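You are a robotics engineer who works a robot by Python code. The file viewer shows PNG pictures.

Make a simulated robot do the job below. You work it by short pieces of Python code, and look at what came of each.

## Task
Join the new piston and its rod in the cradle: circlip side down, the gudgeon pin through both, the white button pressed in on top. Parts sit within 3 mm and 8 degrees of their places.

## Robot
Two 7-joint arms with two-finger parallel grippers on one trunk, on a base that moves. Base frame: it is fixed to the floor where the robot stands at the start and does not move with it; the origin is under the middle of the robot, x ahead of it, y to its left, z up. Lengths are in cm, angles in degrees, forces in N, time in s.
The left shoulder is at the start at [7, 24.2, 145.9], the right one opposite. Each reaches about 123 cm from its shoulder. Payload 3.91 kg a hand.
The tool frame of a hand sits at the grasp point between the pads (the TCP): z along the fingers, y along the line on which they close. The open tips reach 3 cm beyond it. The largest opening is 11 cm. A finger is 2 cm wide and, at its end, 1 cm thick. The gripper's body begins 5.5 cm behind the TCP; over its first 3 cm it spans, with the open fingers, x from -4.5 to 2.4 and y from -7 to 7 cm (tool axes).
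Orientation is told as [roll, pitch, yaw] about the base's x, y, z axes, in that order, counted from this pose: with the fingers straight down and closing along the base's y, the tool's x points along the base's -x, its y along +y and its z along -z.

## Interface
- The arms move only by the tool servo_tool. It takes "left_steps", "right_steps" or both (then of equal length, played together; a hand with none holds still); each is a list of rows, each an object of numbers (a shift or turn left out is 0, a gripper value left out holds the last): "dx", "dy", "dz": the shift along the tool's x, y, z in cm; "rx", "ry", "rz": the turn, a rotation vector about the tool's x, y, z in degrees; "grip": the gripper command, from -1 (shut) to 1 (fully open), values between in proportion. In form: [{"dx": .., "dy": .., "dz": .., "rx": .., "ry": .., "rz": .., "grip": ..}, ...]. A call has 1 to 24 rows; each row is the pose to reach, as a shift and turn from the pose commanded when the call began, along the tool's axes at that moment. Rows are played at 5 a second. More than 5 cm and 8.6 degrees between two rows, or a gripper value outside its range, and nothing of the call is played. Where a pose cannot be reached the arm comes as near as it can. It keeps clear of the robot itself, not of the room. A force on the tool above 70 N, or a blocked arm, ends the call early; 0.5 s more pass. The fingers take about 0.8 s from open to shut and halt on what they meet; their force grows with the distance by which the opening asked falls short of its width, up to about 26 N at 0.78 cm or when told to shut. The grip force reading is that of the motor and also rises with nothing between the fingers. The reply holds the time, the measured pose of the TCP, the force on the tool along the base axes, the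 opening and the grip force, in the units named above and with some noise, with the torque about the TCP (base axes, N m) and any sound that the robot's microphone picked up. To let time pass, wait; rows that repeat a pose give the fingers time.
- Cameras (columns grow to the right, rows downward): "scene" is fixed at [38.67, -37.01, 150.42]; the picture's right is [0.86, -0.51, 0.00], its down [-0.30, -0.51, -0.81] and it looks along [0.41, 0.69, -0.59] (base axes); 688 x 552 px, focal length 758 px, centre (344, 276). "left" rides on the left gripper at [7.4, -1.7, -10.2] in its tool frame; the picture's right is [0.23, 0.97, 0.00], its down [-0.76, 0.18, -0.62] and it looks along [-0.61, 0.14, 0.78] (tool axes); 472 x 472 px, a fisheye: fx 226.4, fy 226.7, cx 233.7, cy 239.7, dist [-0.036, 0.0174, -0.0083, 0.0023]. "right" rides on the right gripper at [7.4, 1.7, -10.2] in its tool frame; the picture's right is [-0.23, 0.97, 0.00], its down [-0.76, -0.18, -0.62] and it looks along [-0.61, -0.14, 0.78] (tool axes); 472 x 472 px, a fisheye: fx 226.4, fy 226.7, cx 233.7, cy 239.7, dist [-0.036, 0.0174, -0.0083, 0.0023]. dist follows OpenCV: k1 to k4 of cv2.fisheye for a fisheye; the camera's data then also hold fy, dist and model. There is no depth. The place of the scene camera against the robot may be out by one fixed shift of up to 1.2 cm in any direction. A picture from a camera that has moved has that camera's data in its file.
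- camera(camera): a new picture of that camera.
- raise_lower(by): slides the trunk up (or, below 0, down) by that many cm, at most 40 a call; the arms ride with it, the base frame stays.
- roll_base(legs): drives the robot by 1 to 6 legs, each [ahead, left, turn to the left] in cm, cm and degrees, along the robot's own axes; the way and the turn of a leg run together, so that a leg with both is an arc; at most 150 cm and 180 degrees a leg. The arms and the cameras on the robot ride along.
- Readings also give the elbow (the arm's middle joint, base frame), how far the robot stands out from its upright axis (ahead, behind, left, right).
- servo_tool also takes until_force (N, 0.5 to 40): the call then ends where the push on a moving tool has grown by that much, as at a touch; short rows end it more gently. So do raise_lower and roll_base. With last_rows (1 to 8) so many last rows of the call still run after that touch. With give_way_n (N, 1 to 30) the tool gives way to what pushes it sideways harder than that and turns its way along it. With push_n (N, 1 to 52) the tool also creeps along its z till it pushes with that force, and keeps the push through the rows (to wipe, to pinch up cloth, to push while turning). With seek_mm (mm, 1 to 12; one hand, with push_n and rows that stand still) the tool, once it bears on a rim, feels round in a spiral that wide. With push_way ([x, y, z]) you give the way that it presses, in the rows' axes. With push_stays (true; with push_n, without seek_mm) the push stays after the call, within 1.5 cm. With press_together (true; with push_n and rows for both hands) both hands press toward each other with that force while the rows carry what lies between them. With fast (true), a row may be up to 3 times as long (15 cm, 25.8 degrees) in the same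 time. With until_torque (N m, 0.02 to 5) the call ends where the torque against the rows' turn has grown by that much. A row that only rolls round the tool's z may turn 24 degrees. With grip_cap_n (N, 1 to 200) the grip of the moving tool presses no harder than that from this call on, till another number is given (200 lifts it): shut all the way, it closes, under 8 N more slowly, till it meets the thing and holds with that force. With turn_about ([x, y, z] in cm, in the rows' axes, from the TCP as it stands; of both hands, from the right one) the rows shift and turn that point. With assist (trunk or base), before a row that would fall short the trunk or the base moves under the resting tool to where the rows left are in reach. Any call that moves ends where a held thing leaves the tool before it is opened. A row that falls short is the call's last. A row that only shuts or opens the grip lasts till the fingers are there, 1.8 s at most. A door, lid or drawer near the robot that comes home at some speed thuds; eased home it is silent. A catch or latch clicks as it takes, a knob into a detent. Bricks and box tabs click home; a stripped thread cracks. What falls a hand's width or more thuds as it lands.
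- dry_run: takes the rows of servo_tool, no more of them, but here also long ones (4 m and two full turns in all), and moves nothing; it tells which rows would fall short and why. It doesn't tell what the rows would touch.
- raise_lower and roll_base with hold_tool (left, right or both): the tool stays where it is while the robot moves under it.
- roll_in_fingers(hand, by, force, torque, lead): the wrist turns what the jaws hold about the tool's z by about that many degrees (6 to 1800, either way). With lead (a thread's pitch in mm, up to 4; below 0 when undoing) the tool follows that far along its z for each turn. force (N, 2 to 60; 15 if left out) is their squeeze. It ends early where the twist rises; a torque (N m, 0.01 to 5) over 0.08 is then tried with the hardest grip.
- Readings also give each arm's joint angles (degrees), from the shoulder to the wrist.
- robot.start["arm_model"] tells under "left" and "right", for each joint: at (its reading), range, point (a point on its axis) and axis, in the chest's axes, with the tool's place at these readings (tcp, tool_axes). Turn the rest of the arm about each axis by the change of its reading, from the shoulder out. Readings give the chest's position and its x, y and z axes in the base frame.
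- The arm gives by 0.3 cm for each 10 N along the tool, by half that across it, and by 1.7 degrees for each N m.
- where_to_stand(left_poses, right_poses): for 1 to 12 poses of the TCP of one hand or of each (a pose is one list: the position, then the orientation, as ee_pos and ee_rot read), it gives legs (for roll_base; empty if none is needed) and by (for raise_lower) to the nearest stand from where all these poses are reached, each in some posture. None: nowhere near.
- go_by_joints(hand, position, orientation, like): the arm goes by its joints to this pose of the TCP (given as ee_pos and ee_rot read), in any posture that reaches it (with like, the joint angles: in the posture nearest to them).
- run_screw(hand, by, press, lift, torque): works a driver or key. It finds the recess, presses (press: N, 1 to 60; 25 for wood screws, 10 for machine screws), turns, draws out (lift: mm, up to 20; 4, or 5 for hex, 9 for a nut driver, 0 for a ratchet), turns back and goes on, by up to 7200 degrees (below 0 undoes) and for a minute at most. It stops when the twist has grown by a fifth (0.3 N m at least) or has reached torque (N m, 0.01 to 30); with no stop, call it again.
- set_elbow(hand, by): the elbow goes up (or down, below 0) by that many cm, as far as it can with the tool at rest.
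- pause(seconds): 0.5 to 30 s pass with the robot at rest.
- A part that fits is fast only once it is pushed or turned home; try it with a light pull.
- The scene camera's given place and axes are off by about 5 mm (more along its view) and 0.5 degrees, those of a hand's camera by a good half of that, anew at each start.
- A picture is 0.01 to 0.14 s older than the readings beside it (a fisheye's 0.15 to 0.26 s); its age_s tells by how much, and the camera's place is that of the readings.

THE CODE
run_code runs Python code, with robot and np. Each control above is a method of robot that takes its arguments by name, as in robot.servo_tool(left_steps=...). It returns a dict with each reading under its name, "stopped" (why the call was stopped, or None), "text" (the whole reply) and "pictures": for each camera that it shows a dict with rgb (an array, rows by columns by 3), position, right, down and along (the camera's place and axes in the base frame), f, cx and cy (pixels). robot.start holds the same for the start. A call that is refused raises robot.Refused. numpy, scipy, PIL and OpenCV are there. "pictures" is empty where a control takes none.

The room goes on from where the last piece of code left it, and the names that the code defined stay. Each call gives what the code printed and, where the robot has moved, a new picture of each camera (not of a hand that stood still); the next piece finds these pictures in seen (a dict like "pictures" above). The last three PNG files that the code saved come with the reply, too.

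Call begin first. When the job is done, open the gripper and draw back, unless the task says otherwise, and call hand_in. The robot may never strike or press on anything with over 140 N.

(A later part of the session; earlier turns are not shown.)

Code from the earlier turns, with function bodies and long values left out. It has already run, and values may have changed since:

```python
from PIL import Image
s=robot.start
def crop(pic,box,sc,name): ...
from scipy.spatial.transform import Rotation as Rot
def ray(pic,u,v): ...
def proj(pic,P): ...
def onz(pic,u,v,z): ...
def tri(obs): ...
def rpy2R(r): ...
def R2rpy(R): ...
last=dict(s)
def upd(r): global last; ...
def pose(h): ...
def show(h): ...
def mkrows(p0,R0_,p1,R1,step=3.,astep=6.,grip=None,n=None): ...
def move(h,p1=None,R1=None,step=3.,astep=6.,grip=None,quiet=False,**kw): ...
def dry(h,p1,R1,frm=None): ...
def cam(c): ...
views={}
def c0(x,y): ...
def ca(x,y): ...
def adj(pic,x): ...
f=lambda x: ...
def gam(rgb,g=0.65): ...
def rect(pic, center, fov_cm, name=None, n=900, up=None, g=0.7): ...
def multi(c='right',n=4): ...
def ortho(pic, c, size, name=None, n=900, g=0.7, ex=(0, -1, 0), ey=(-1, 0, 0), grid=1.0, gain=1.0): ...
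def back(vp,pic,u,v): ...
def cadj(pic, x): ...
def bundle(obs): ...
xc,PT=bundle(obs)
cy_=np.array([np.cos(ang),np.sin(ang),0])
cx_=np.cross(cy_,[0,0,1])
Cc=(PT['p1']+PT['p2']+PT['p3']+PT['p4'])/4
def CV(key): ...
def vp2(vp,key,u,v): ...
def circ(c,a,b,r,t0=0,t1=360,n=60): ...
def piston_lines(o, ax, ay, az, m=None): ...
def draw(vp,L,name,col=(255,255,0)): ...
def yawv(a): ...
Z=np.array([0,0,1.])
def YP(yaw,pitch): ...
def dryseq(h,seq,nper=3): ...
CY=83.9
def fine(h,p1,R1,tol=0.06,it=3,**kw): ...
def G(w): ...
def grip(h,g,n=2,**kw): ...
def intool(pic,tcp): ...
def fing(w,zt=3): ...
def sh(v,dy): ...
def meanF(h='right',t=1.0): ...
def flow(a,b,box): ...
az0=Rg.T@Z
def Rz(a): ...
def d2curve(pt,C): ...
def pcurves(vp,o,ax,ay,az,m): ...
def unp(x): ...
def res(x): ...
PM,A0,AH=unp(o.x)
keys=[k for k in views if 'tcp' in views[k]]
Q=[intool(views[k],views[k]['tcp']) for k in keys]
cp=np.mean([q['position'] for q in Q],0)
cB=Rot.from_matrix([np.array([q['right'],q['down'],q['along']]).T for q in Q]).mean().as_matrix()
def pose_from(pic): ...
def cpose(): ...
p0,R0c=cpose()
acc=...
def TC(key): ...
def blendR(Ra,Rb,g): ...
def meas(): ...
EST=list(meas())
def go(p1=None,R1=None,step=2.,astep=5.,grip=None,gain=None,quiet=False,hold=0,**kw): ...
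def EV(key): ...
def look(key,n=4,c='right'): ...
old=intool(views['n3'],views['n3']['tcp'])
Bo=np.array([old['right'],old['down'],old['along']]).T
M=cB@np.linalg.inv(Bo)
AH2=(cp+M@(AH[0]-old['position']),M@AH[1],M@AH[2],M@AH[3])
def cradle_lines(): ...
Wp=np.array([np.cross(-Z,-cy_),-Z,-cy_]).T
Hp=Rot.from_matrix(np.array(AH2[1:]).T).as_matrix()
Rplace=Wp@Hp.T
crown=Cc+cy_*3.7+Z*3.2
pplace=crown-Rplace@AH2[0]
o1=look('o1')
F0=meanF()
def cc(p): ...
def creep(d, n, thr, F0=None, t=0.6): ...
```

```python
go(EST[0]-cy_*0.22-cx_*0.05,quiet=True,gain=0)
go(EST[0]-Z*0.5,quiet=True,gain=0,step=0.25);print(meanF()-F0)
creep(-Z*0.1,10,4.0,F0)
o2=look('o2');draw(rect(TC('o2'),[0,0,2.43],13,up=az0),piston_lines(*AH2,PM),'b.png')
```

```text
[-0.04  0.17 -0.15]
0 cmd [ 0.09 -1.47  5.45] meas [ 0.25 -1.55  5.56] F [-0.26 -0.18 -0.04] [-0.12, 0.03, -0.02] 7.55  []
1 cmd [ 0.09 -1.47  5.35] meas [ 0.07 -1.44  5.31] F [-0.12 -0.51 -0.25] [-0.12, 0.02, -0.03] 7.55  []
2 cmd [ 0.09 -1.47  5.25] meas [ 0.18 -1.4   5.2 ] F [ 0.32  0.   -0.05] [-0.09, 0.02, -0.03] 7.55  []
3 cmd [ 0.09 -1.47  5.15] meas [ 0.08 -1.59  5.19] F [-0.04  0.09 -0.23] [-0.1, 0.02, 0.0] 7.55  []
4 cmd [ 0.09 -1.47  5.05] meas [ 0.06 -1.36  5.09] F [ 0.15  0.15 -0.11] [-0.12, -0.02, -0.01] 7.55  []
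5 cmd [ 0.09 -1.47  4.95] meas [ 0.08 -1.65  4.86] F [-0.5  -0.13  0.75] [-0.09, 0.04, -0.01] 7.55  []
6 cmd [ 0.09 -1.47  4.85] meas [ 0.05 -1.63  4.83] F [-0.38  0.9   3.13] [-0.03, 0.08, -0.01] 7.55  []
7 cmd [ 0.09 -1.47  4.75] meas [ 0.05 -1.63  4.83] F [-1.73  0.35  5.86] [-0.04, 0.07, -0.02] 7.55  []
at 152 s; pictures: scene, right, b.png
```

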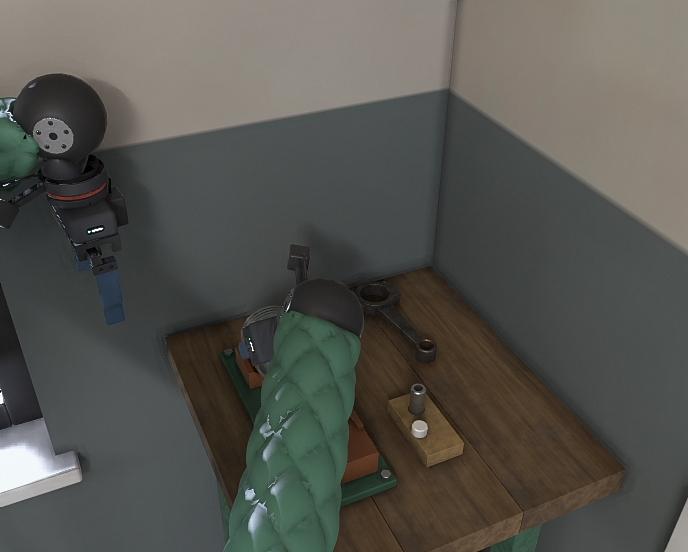

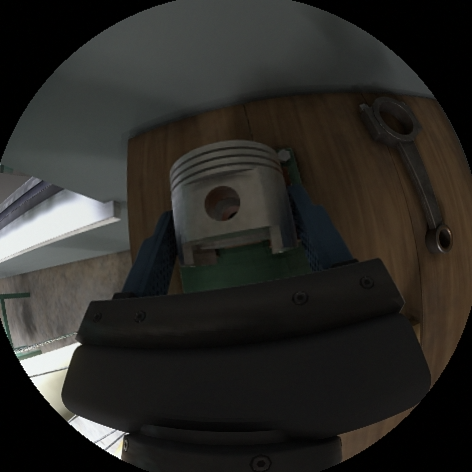

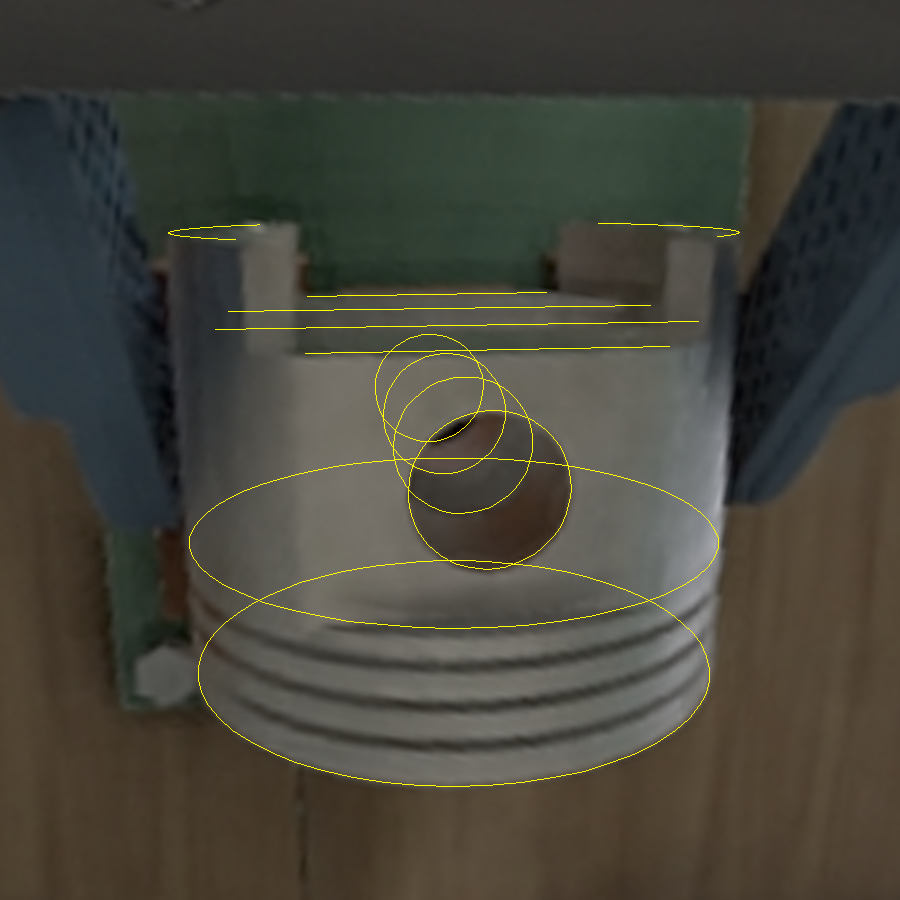

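```python
go(EST[0]+Z*0.08-cx_*0.04,quiet=True,gain=0)
grip('right',G(7.7));grip('right',G(8.8))
go(EST[0]-EST[1][:,2]*7,step=1.0)
bore=Cc+Z*6.4
camoff=TC('o2')['position']
def campose(C,R): return np.array(C)-R@camoff
Rl=YP(CY-180,38)
go(campose(bore+Z*16,Rl),Rl,grip=1)
q1=look('q1')
vq=rect(q1,bore,13,up=cy_,name='a.png')
rect(q1,bore,4,up=cy_,name='b.png',g=0.5)
```

```text
right pos [70.44 29.97 87.28] rot [ -0.5  44.8 -96.6] F [0.1, 0.1, 0.2] M [0.01, 0.02, -0.02] w 7.75 gf 0.0 q [31.5, 1.6, -55.6, 77.2, 52.1, -56.5, 142.6] elb [36.93, -22.8, 101.07] stopped None
right pos [70.39 29.93 87.29] rot [ -0.4  45.  -96.5] F [1.0, 0.2, -0.1] M [0.02, 0.03, 0.03] w 8.86 gf 0.1 q [31.4, 1.7, -55.6, 77.3, 52.1, -56.4, 142.5] elb [37.12, -22.74, 100.69] stopped None
est [69.88 25.21 92.39] [ -0.32  44.92 -96.48] | right pos [69.91 25.12 92.5 ] rot [ -0.4  45.  -96.6] F [-0.2, 0.2, 0.5] M [0.02, 0.04, -0.01] w 8.86 gf 0.0 q [31.3, 6.7, -54.0, 86.6, 52.9, -61.1, 145.9] elb [37.22, -27.24, 100.93] stopped None
est [68.79 32.23 92.1 ] [  0.22  37.91 -96.02] | right pos [68.8  32.26 92.02] rot [  0.4  37.9 -96. ] F [0.5, 0.0, -0.7] M [0.01, 0.01, -0.04] w 11.02 gf 0.0 q [34.4, 0.2, -58.2, 81.4, 45.7, -65.2, 152.1] elb [39.23, -21.49, 102.41] stopped None
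at 158 s; pictures: scene, right, a.png, b.png
```

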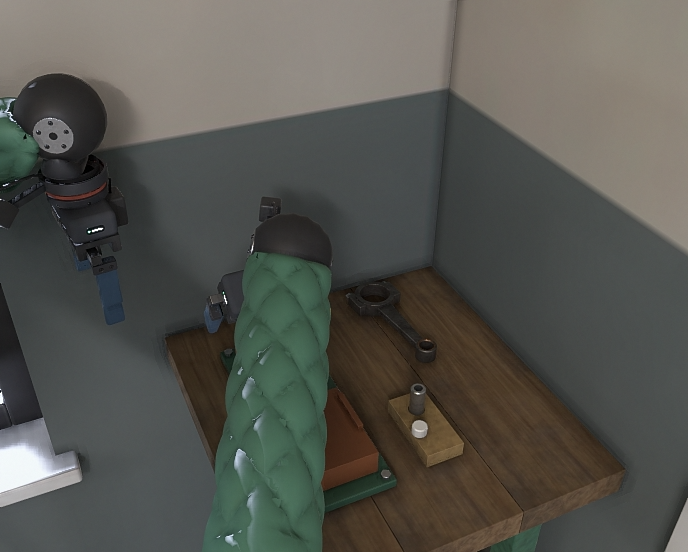

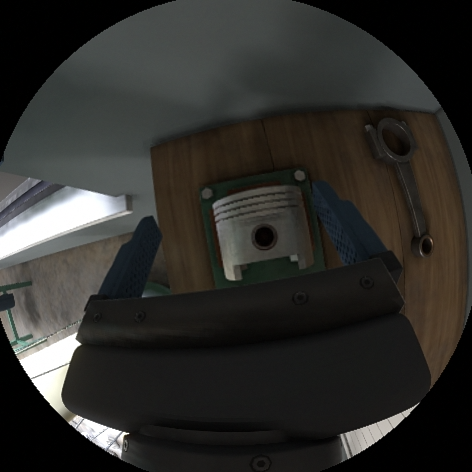

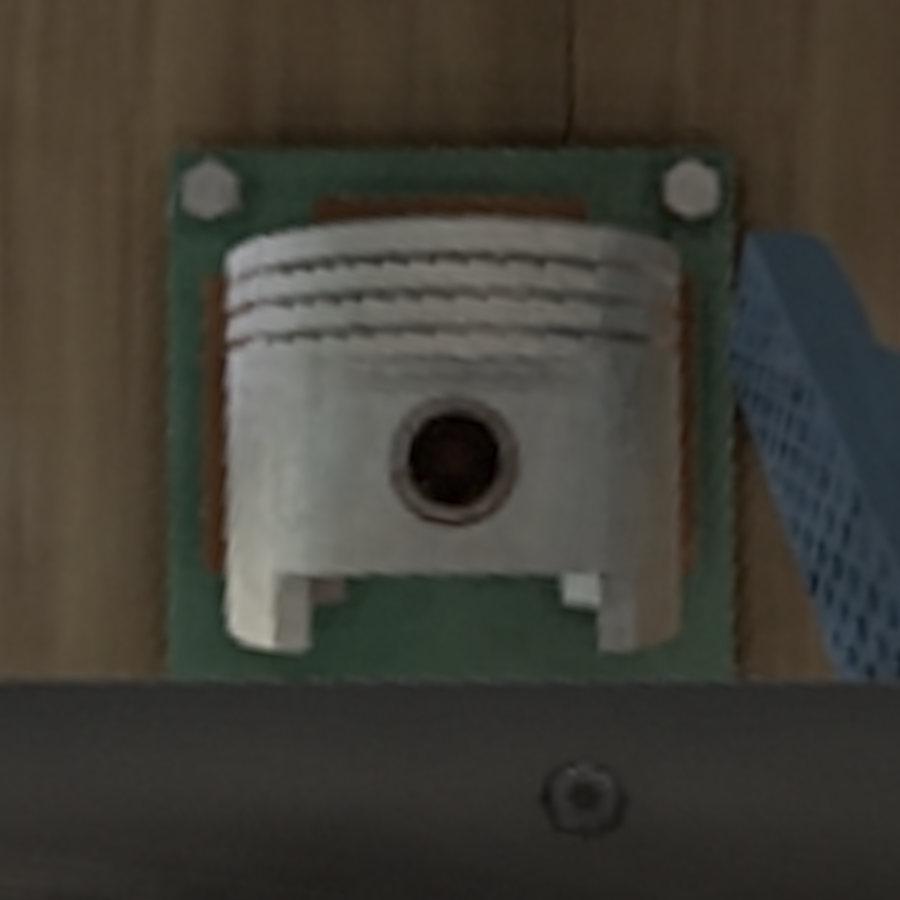

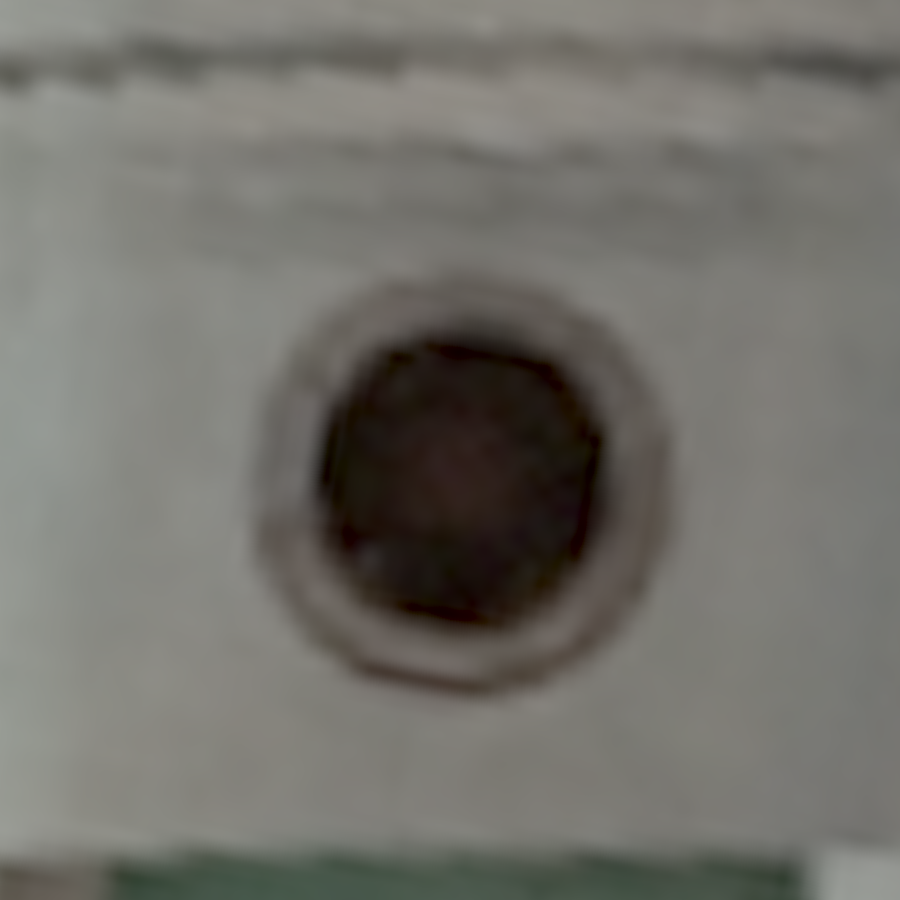

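```python
Rl=YP(CY-180,10)
pt=campose(bore+Z*12,Rl);print(cc(pt))
dryseq('right',[(pt+Z*5,Rl),(pt,Rl)])
go(pt+Z*5,Rl)
go(pt,Rl,step=1,until_force=4)
q2=look('q2',n=12)
vq2=rect(q2,bore,13,up=cy_,name='a.png')
v=rect(q2,bore,3,up=cy_,name='b.png',g=0.4)
```

```text
[-1.83 -5.59  6.96]
every row is in reach
est [68.15 26.25 94.33] [  0.14  10.06 -96.16] | right pos [68.11 26.22 94.28] rot [  0.3  10.1 -96.2] F [-0.4, -0.5, -0.1] M [0.01, -0.01, -0.03] w 11.02 gf 0.1 q [42.0, 0.8, -64.3, 83.6, 40.9, -91.2, 162.2] elb [44.33, -21.75, 106.69] stopped None
est [68.06 26.2  89.46] [  0.06  10.03 -96.13] | right pos [67.93 26.01 89.56] rot [  0.3  10.1 -96.2] F [0.6, -1.4, 0.5] M [0.01, 0.05, 0.0] w 11.02 gf 0.0 q [40.2, 0.8, -65.4, 80.2, 39.5, -87.3, 160.6] elb [43.0, -21.69, 105.53] stopped None
at 163 s; pictures: scene, right, a.png, b.png
```

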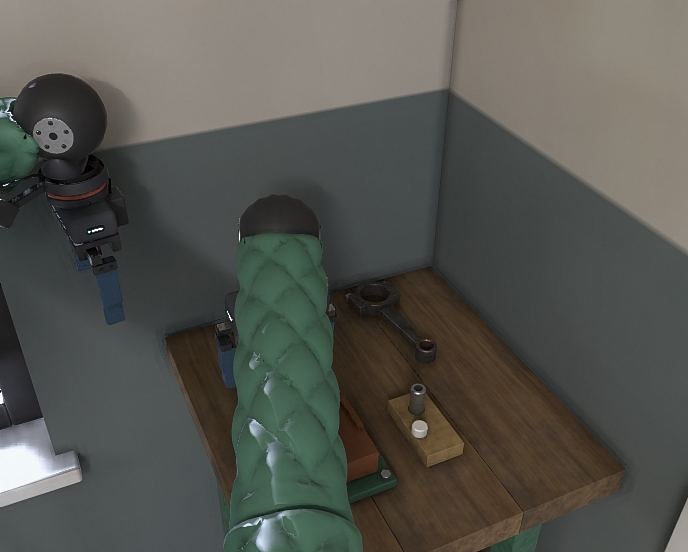

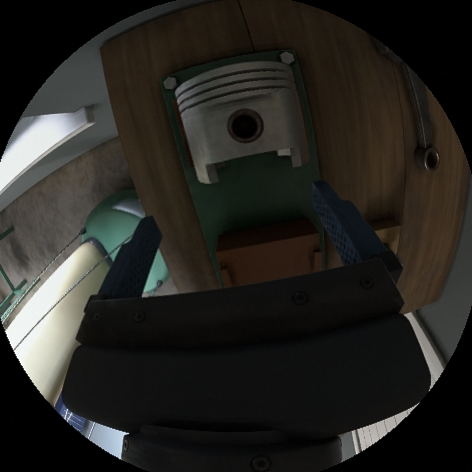

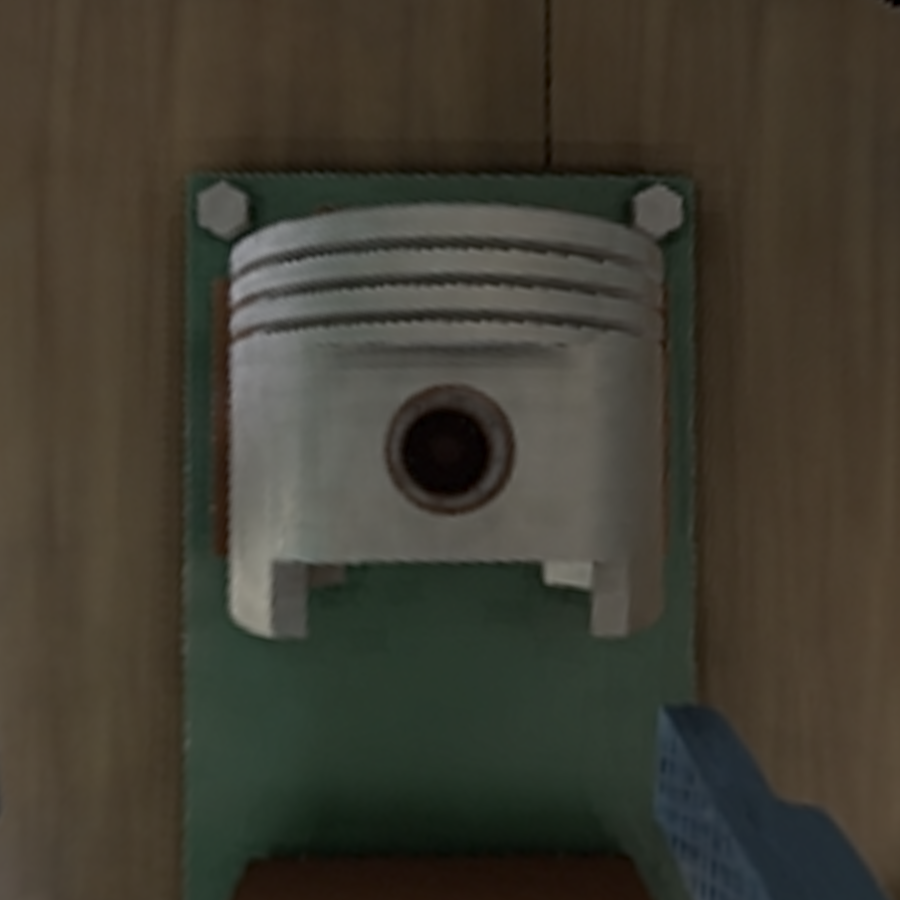

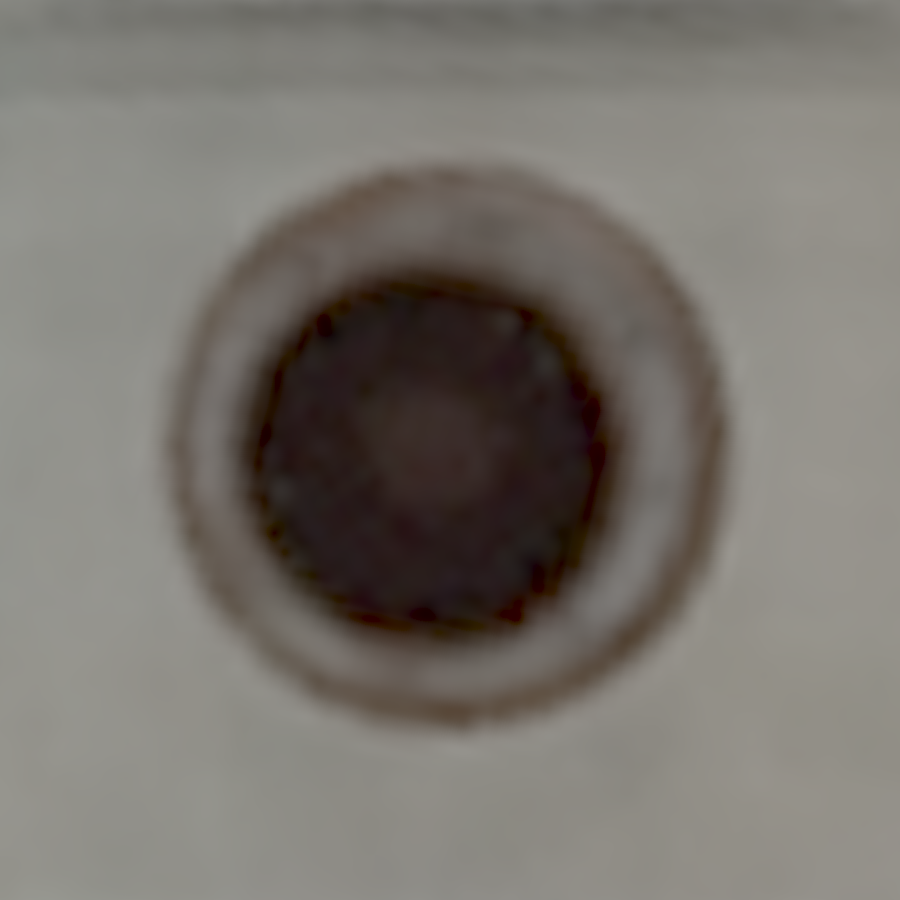

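```python
go(EST[0]+[0,-3,9],YP(CY-180,10))
go([74,14,101],YP(0,0))
AM=s['arm_model']
def fk(h,q,chest=None):
    m=AM[h];R=np.eye(3);t=np.zeros(3);pts=[]
    for i in range(7):
        p=np.array(m['point'][i]);a=np.array(m['axis'][i]);pts.append(R@p+t)
        Ri=Rot.from_rotvec(a/np.linalg.norm(a)*np.radians(q[i]-m['at'][i])).as_matrix()
        t=R@(p-Ri@p)+t;R=R@Ri
    pts.append(R@np.array(m['tcp'])+t)
    Cp=np.array(last['chest position'] if chest is None else chest);CA=np.array(last['chest axes']).T
    return np.array(pts)@CA.T+Cp,CA@R@np.array(m['tool_axes']).T
print(fk('left',last['left_joint angles'])[0]);print(fk('right',last['right_joint angles'])[0],last['right_elbow'])
def yp(p,yaw,pitch): return list(map(float,p))+[0.,float(pitch),float(yaw)]
print(robot.where_to_stand(right_poses=[yp([91.5,34,83],84,0),yp([91.5,34,95],84,0),yp([69.5,23,88],-96,0),yp([80,12,85],0,0)])['text'])
dryseq('left',[([44,29,102],YP(0,-30)),([36,28,100],YP(0,-45))])
```

```text
est [68.05 23.24 98.47] [ -0.05  10.02 -96.01] | right pos [67.96 23.25 98.46] rot [ -0.1  10.  -96. ] F [-0.1, -0.1, -0.1] M [0.0, 0.01, -0.01] w 11.02 gf 0.0 q [43.1, 3.7, -62.7, 89.2, 43.4, -95.3, 163.0] elb [45.19, -24.45, 107.6] stopped None
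est [ 73.98  13.97 100.96] [0.17 0.17 0.15] | right pos [ 73.98  13.85 100.94] rot [0.3 0.4 0.2] F [0.2, 0.9, 0.0] M [0.03, 0.0, -0.04] w 11.02 gf 0.0 q [59.6, 12.7, -77.3, 87.7, 60.2, -93.1, 70.5] elb [53.83, -32.81, 119.25] stopped None
[[  7.07  15.88 145.67]
 [  7.07  24.54 145.66]
 [  5.98  33.89 132.44]
 [  7.13  55.58 101.21]
 [ 22.42  51.17 105.19]
 [ 50.54  38.35 119.23]
 [ 50.57  38.34 113.73]
 [ 50.62  38.33 100.23]]
[[  7.07 -15.29 145.74]
 [  7.07 -23.96 145.75]
 [ 20.72 -27.53 137.75]
 [ 53.67 -32.36 119.37]
 [ 62.   -18.27 118.47]
 [ 73.21  13.72 120.49]
 [ 73.21  13.74 114.99]
 [ 73.23  13.8  101.49]] [53.83, -32.81, 119.25]
legs: [[22.5, 15.0, 0.0]]
by: -10.0
left hand would fall short: row 3, 4, 5, 6 (row 3: joint 4 at its end (1 is at the shoulder); short by 0.6 cm and 1.0 degrees; the last pose is in reach with the trunk moved by -70.0 cm; with assist the robot looks for a place from which the rows are in reach)
at 169 s; pictures: scene, right
```

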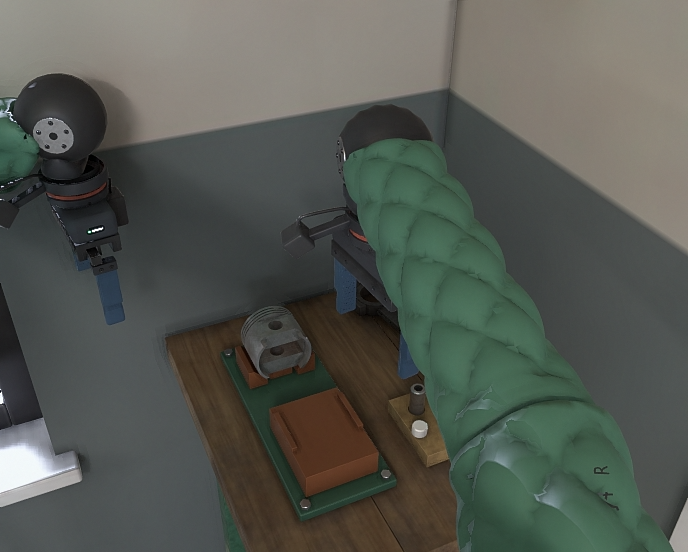

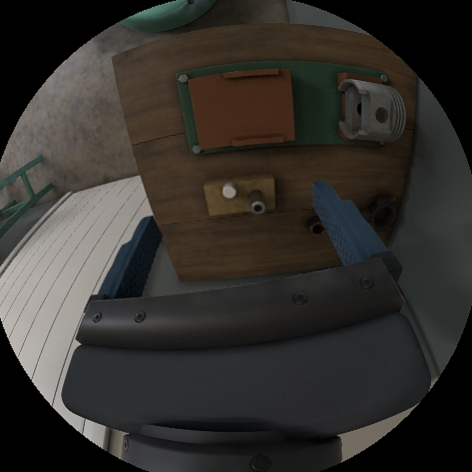

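```python
q0=np.array(last['left_joint angles']);q1_=np.array([-22,9,-2,100,5,-78,5.])
for t in np.linspace(0,1,6):
    P,R=fk('left',q0+(q1_-q0)*t);print(round(t,1),'elb',P[3],'wrist',P[5],'tcp',P[7],R2rpy(R))
P,R=fk('left',q1_);pl=P[7]+[0.7,0,-0.4];rl=R2rpy(R)
crop(s['pictures']['left'],(60,0,330,200),4,'a.png')
crop(views['q2'],(0,100,200,400),4,'b.png')
```

```text
0.0 elb [  7.13  55.58 101.21] wrist [ 50.54  38.35 119.23] tcp [ 50.62  38.33 100.23] [-0.02 -0.25 -0.07]
0.2 elb [ 4.07 51.39 98.66] wrist [ 50.61  38.22 111.57] tcp [51.03 37.75 92.57] [-1.45 -1.21  2.17]
0.4 elb [ 0.79 46.97 96.71] wrist [ 49.45  37.43 103.57] tcp [50.03 36.94 84.59] [-1.59 -1.66  3.61]
0.6 elb [-2.64 42.37 95.39] wrist [47.   35.88 95.52] tcp [47.54 35.68 76.53] [-0.7  -1.59  3.97]
0.8 elb [-6.1  37.62 94.72] wrist [43.29 33.5  87.7 ] tcp [43.6  33.79 68.7 ] [ 0.84 -0.98  3.07]
1.0 elb [-9.52 32.76 94.71] wrist [38.38 30.24 80.39] tcp [38.31 31.09 61.41] [2.6  0.19 0.84]
at 169 s; pictures: a.png, b.png
```

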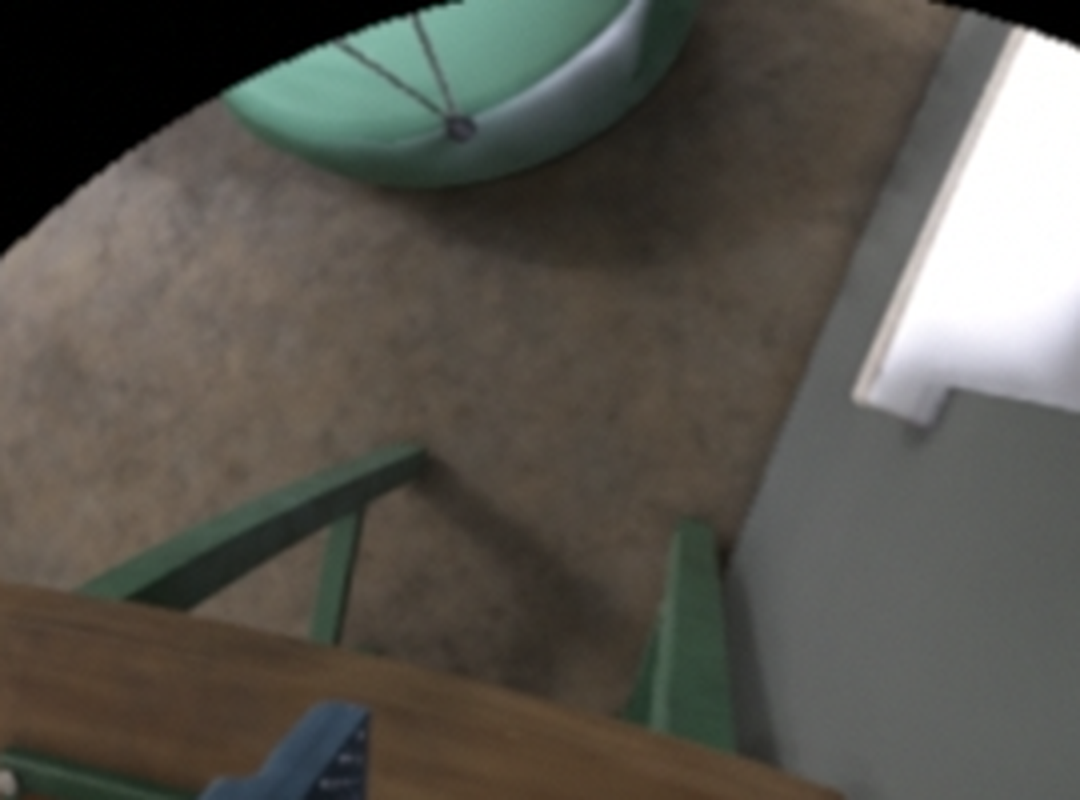

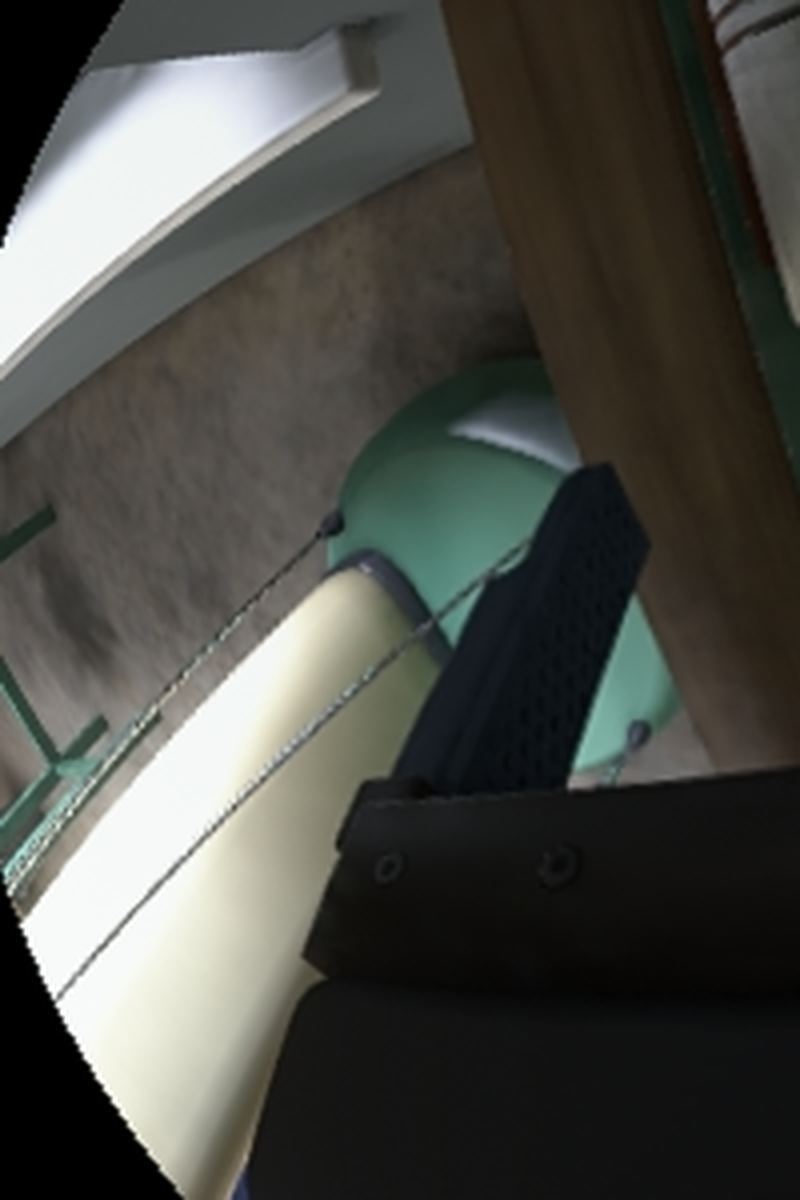

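```python
q1_=np.array([-27,9,-2,101,5,-74,5.])
for t in (0.35,0.7,1.0):
    qq=q0+(q1_-q0)*t;P,R=fk('left',qq);print(P[3],P[5],P[7])
    r=upd(robot.go_by_joints(hand='left',position=[float(x) for x in P[7]+[0.7,0,-0.4]],orientation=[float(x) for x in R2rpy(R)],like=[float(x) for x in qq]))
    show('left');print(last['stands out'])
    if r['stopped']:break
lc=cam('left');Image.fromarray(lc['rgb']).save('a.png')
```

```text
[ 0.15 48.1  97.33] [ 48.55  37.58 104.57] [49.08 36.92 85.59]
left pos [49.77 36.83 85.19] rot [-2.1 -1.5  3. ] F [-0.1, -0.4, 0.0] M [-0.01, 0.01, 0.02] w 10.98 gf 0.1 q [-12.6, 26.7, -2.7, 118.2, 27.1, -99.2, 18.0] elb [0.07, 48.37, 97.89] stopped None
[79.5, 27.0, 57.3, 40.5]
[-7.63 39.99 95.96] [41.8  34.6  90.13] [42.24 34.49 71.13]
left pos [42.99 34.4  70.72] rot [-0.5 -1.3  3.9] F [1.1, 0.4, -1.1] M [0.03, 0.0, 0.0] w 10.98 gf 0.1 q [-20.3, 17.3, -2.5, 108.9, 15.3, -85.4, 11.6] elb [-7.59, 40.07, 96.29] stopped None
[79.6, 27.0, 48.0, 40.5]
[-14.06  32.8   96.52] [32.74 30.15 78.94] [32.68 30.89 59.96]
left pos [33.36 30.88 59.53] rot [2.3 0.1 0.7] F [0.0, 0.8, -0.4] M [-0.02, 0.0, 0.0] w 10.98 gf 0.0 q [-26.8, 9.5, -2.5, 100.8, 5.1, -73.5, 5.8] elb [-13.68, 32.89, 96.9] stopped None
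[79.6, 27.0, 40.0, 40.4]
at 173 s; pictures: scene, left, a.png
```

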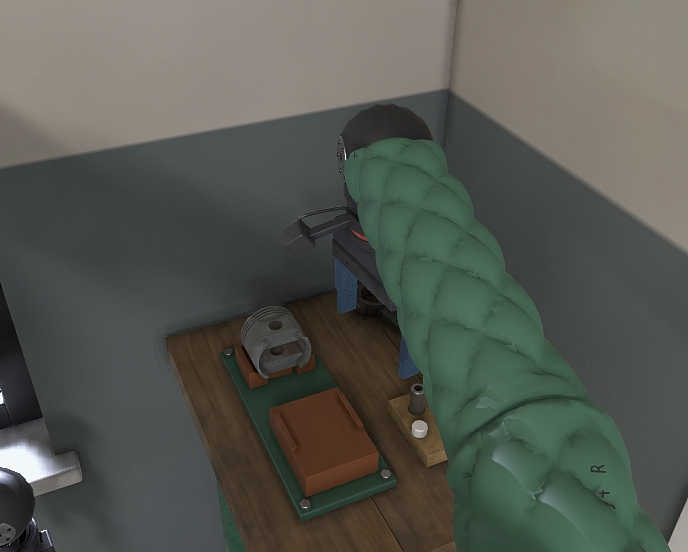

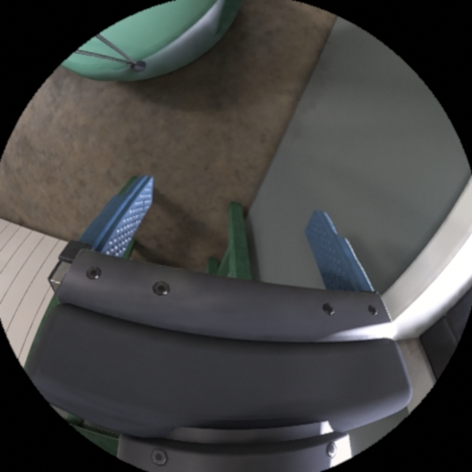

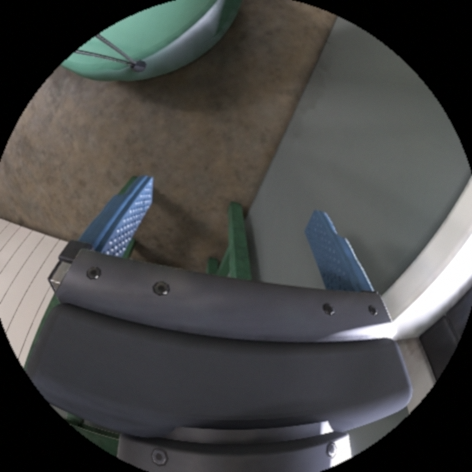

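```python
go([68,14,106],YP(0,0))
r=upd(robot.roll_base(legs=[[14,0,0]]));print(r['stopped'],last['robot x, y, heading']);show('right');show('left')
r=upd(robot.raise_lower(by=-8));print(r['stopped']);show('right');show('left')
EST[:]=meas()
t1=look('t1')
draw(rect(t1,[72,22,83],36),cradle_lines()+[circ(PT['pin'],[1,0,0],[0,1,0],0.9),circ(PT['button'],[1,0,0],[0,1,0],0.9)],'a.png')
dryseq('right',[([88,28,95],YP(CY,0)),([91.5,34,92],YP(CY,0)),([91.5,34,83],YP(CY,0)),([91.5,34,92],YP(CY,0)),([80,24,95],YP(0,0)),([69,18,95],YP(CY-180,0)),([69.5,23,88],YP(CY-180,0))])
```

```text
est [ 68.05  13.99 106.  ] [-0.1  -0.07  0.05] | right pos [ 67.99  13.91 105.96] rot [-0.2 -0.1  0. ] F [-0.3, -0.8, 1.0] M [-0.03, -0.02, 0.0] w 11.02 gf 0.1 q [60.2, 14.2, -76.8, 97.6, 61.4, -98.1, 77.7] elb [53.87, -34.11, 120.35] stopped None
None [13.79, 0.24, 0.5]
right pos [ 82.05  14.18 105.71] rot [-0.1  0.   0.3] F [-0.2, 0.3, -0.9] M [-0.01, 0.01, 0.07] w 11.02 gf 0.1 q [60.2, 14.2, -76.8, 97.5, 61.5, -98.1, 77.7] elb [67.59, -33.96, 120.08] stopped None
left pos [47.28 31.01 59.57] rot [2.4 0.3 0.8] F [0.1, 0.2, 0.0] M [0.0, -0.01, 0.02] w 10.98 gf 0.0 q [-26.8, 9.5, -2.5, 100.9, 5.1, -73.7, 5.8] elb [0.2, 32.85, 96.73] stopped None
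None
right pos [81.74 14.17 97.93] rot [-0.1 -0.1  0.3] F [0.2, 0.6, 0.1] M [-0.02, -0.02, -0.01] w 11.02 gf 0.1 q [60.3, 14.2, -76.9, 97.6, 61.5, -98.1, 77.7] elb [67.74, -33.62, 112.0] stopped None
left pos [47.17 31.08 51.6 ] rot [2.4 0.3 0.9] F [-0.5, 0.0, 0.1] M [0.0, 0.04, 0.0] w 10.98 gf 0.0 q [-26.8, 9.5, -2.5, 101.0, 5.1, -73.7, 5.8] elb [0.12, 32.59, 88.58] stopped None
every row is in reach
at 179 s; pictures: scene, right, left, a.png
```

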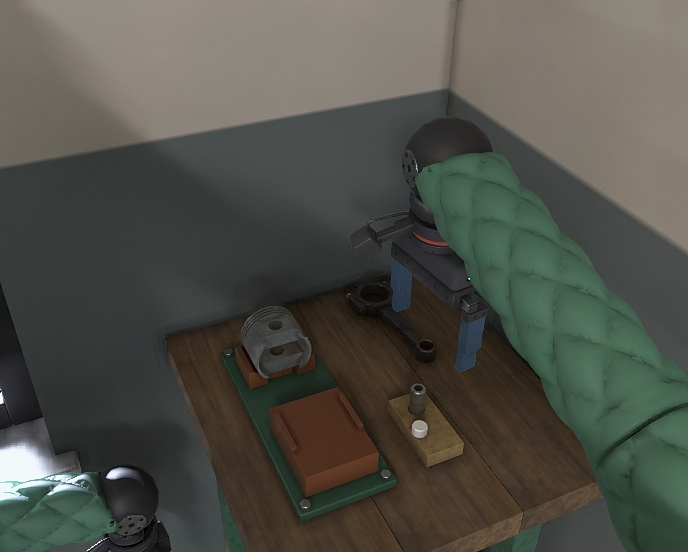

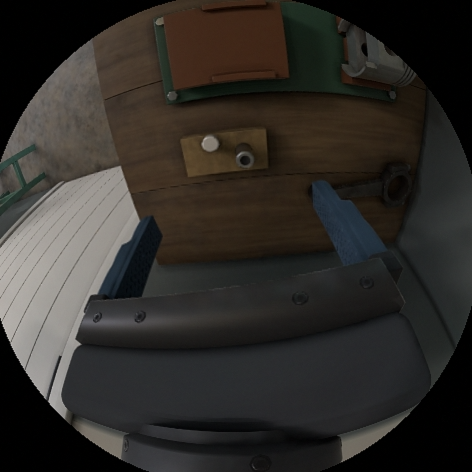

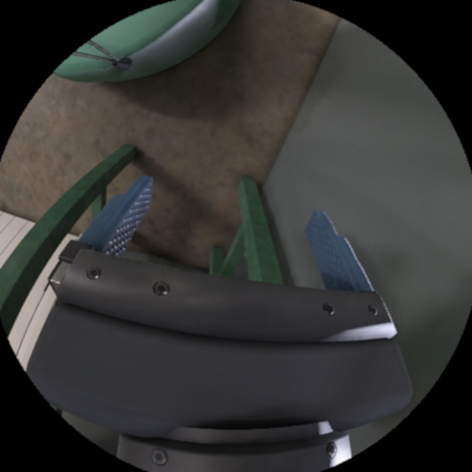

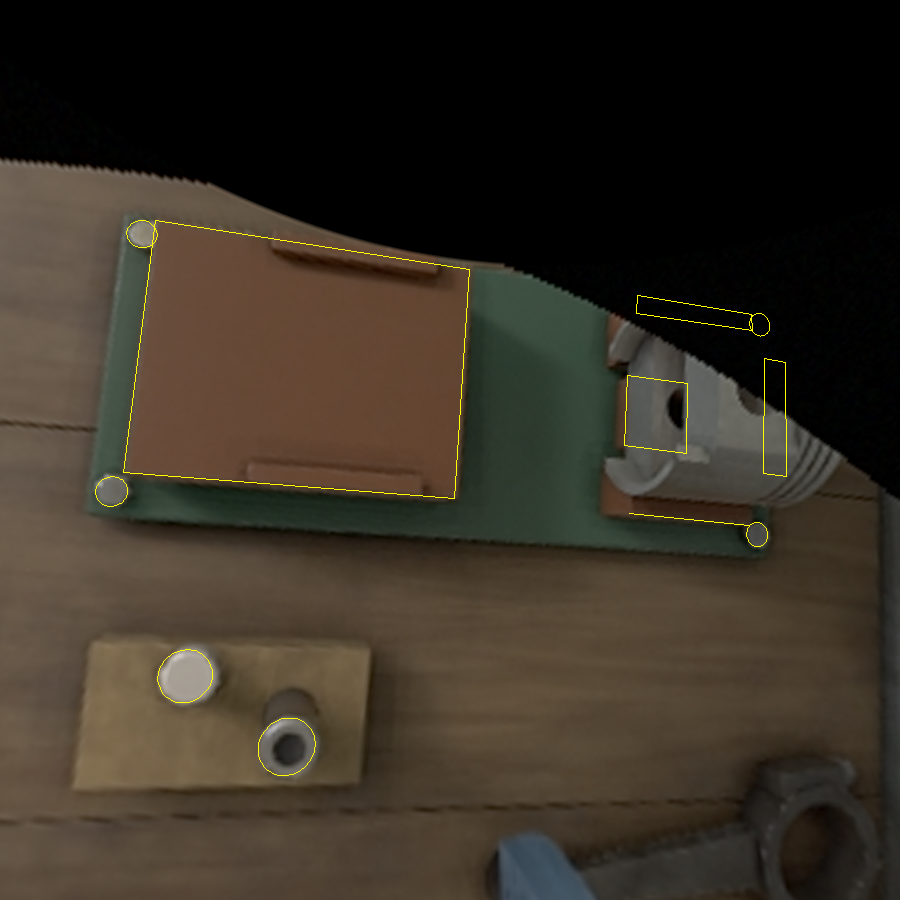

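```python
go([85,28,90],YP(0,-15))
r1=look('r1');vr1=rect(r1,[90.5,32,81],22,'a.png',g=0.55)
go([90,32,92],YP(CY,0))
r2=look('r2');vr2=rect(r2,[90.5,32,81],22,'b.png',g=0.55)
ortho(r2,[90.5,32,82],22,'c.png',g=0.55)
```

```text
est [85.04 27.84 89.91] [  0.03 -15.1    0.13] | right pos [85.03 27.67 89.84] rot [  0.  -15.1   0.2] F [-1.0, 0.4, -0.2] M [0.0, -0.01, -0.02] w 11.02 gf 0.1 q [59.5, 0.8, -84.8, 82.1, 43.9, -87.1, 80.2] elb [67.66, -21.01, 111.08] stopped None
est [90.04 32.03 91.98] [ 0.06 -0.05 83.69] | right pos [89.99 31.99 91.96] rot [ 0.1 -0.1 83.5] F [0.9, -0.9, -0.7] M [0.0, -0.03, -0.05] w 11.02 gf 0.0 q [68.6, -6.6, -89.3, 63.9, 69.2, -83.3, -11.9] elb [70.61, -14.07, 118.39] stopped None
at 186 s; pictures: scene, right, a.png, b.png, c.png
```

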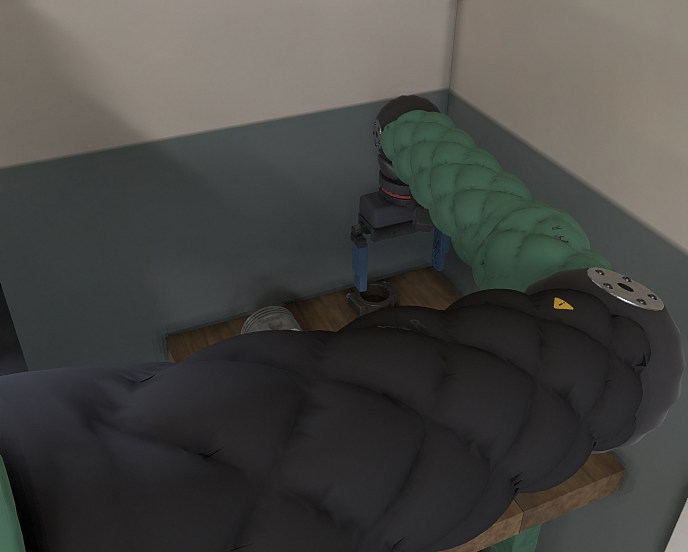

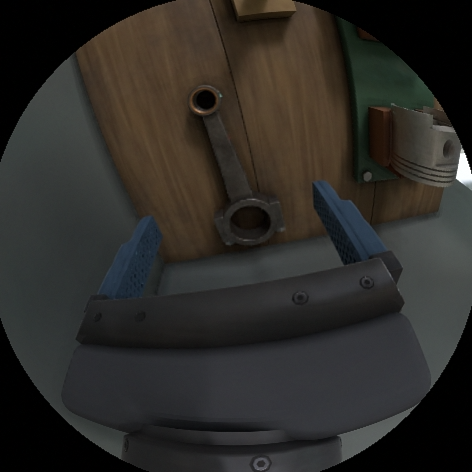

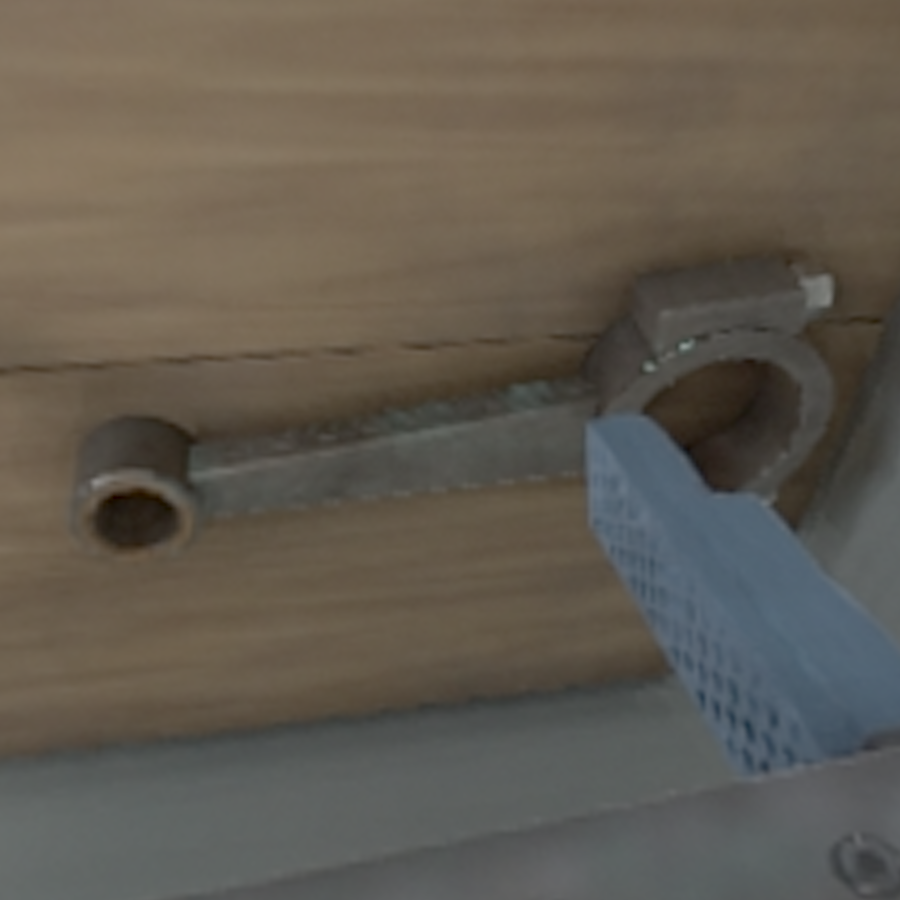

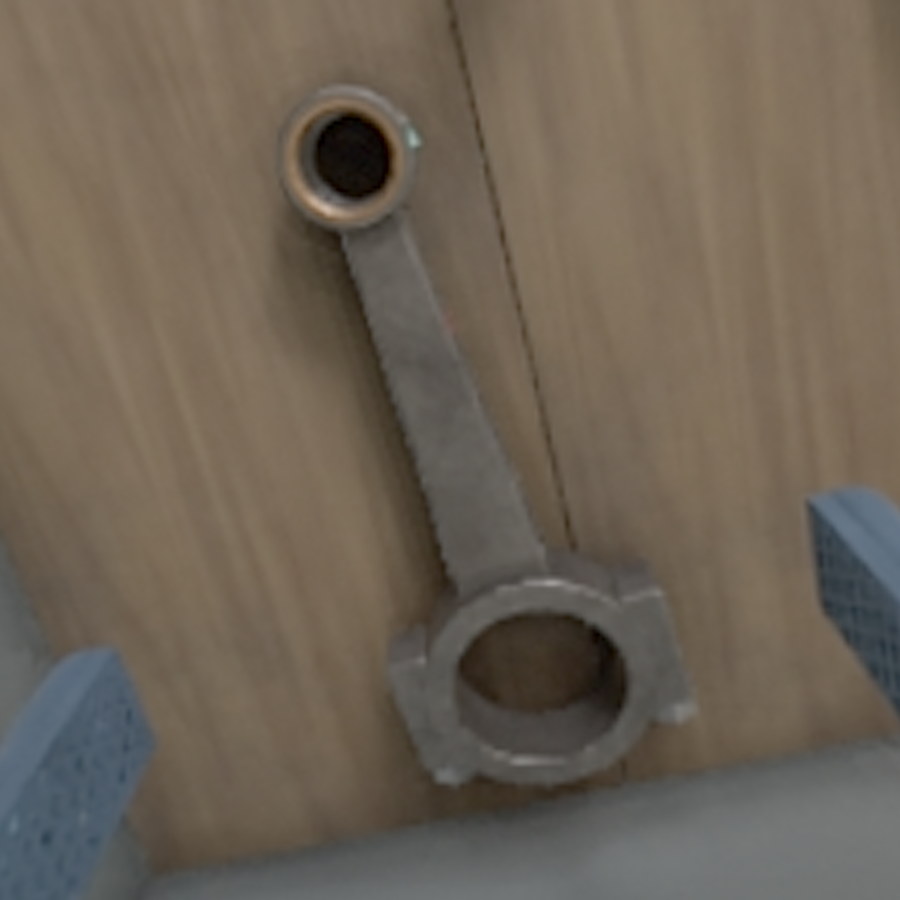

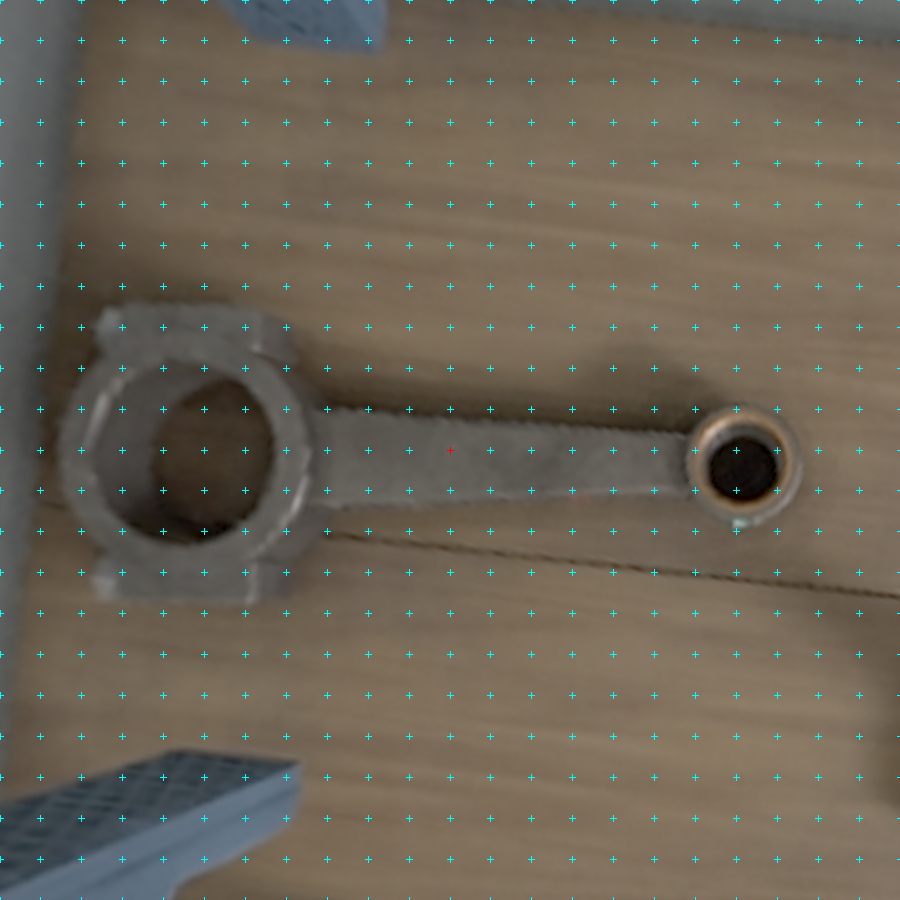

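```python
print('small',tri([(vr1,136,517),(vr2,347,157)]))
print('big',tri([(vr1,722,420),(vr2,541,686)]))
print('ear',tri([(vr1,657,313),(vr2,661,591)]))
print('ear2',tri([(vr1,803,290),(vr2,688,697)]))
print('groove/table',tri([(vr1,888,320),(vr2,626,783)]))
def rod_lines(c,u,w,m):
    # c centre of small eye (mid thickness), u toward the big end, w up
    v=np.cross(w,u);L=[]
    for sg in(1,-1):
        L+=[circ(c+sg*w*m['ts'],u,v,m['rs']),circ(c+sg*w*m['ts'],u,v,m['ri']),circ(c+u*m['L']+sg*w*m['tb'],u,v,m['Rb']),circ(c+u*m['L']+sg*w*m['tb'],u,v,m['Ri'])]
        for s2 in(1,-1):L.append(np.array([c+u*1.25+v*s2*0.7+sg*w*m['th'],c+u*10.8+v*s2*1.25+sg*w*m['th']]))
    return L
RM=dict(ts=1.0,tb=1.0,rs=1.42,ri=0.95,L=13.6,Rb=3.05,Ri=2.25,th=0.55)
rc=np.array([90.17,24.82,81.05]);ru=yawv(88.6)
draw(vr1,rod_lines(rc,ru,Z,RM),'a.png');draw(vr2,rod_lines(rc,ru,Z,RM),'b.png')
draw(rect(r1,rc,6,g=0.55,up=Z),rod_lines(rc,ru,Z,RM),'c.png')
```

```text
small (array([90.1 , 24.72, 82.03]), [0.09, 0.09])
big (array([90.45, 38.77, 81.56]), [0.02, 0.02])
ear (array([86.73, 36.71, 81.97]), [0.18, 0.18])
ear2 (array([86.92, 40.21, 81.63]), [0.13, 0.13])
groove/table (array([89.37, 43.77, 80.02]), [0.05, 0.05])
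at 186 s; pictures: a.png, b.png, c.png
```

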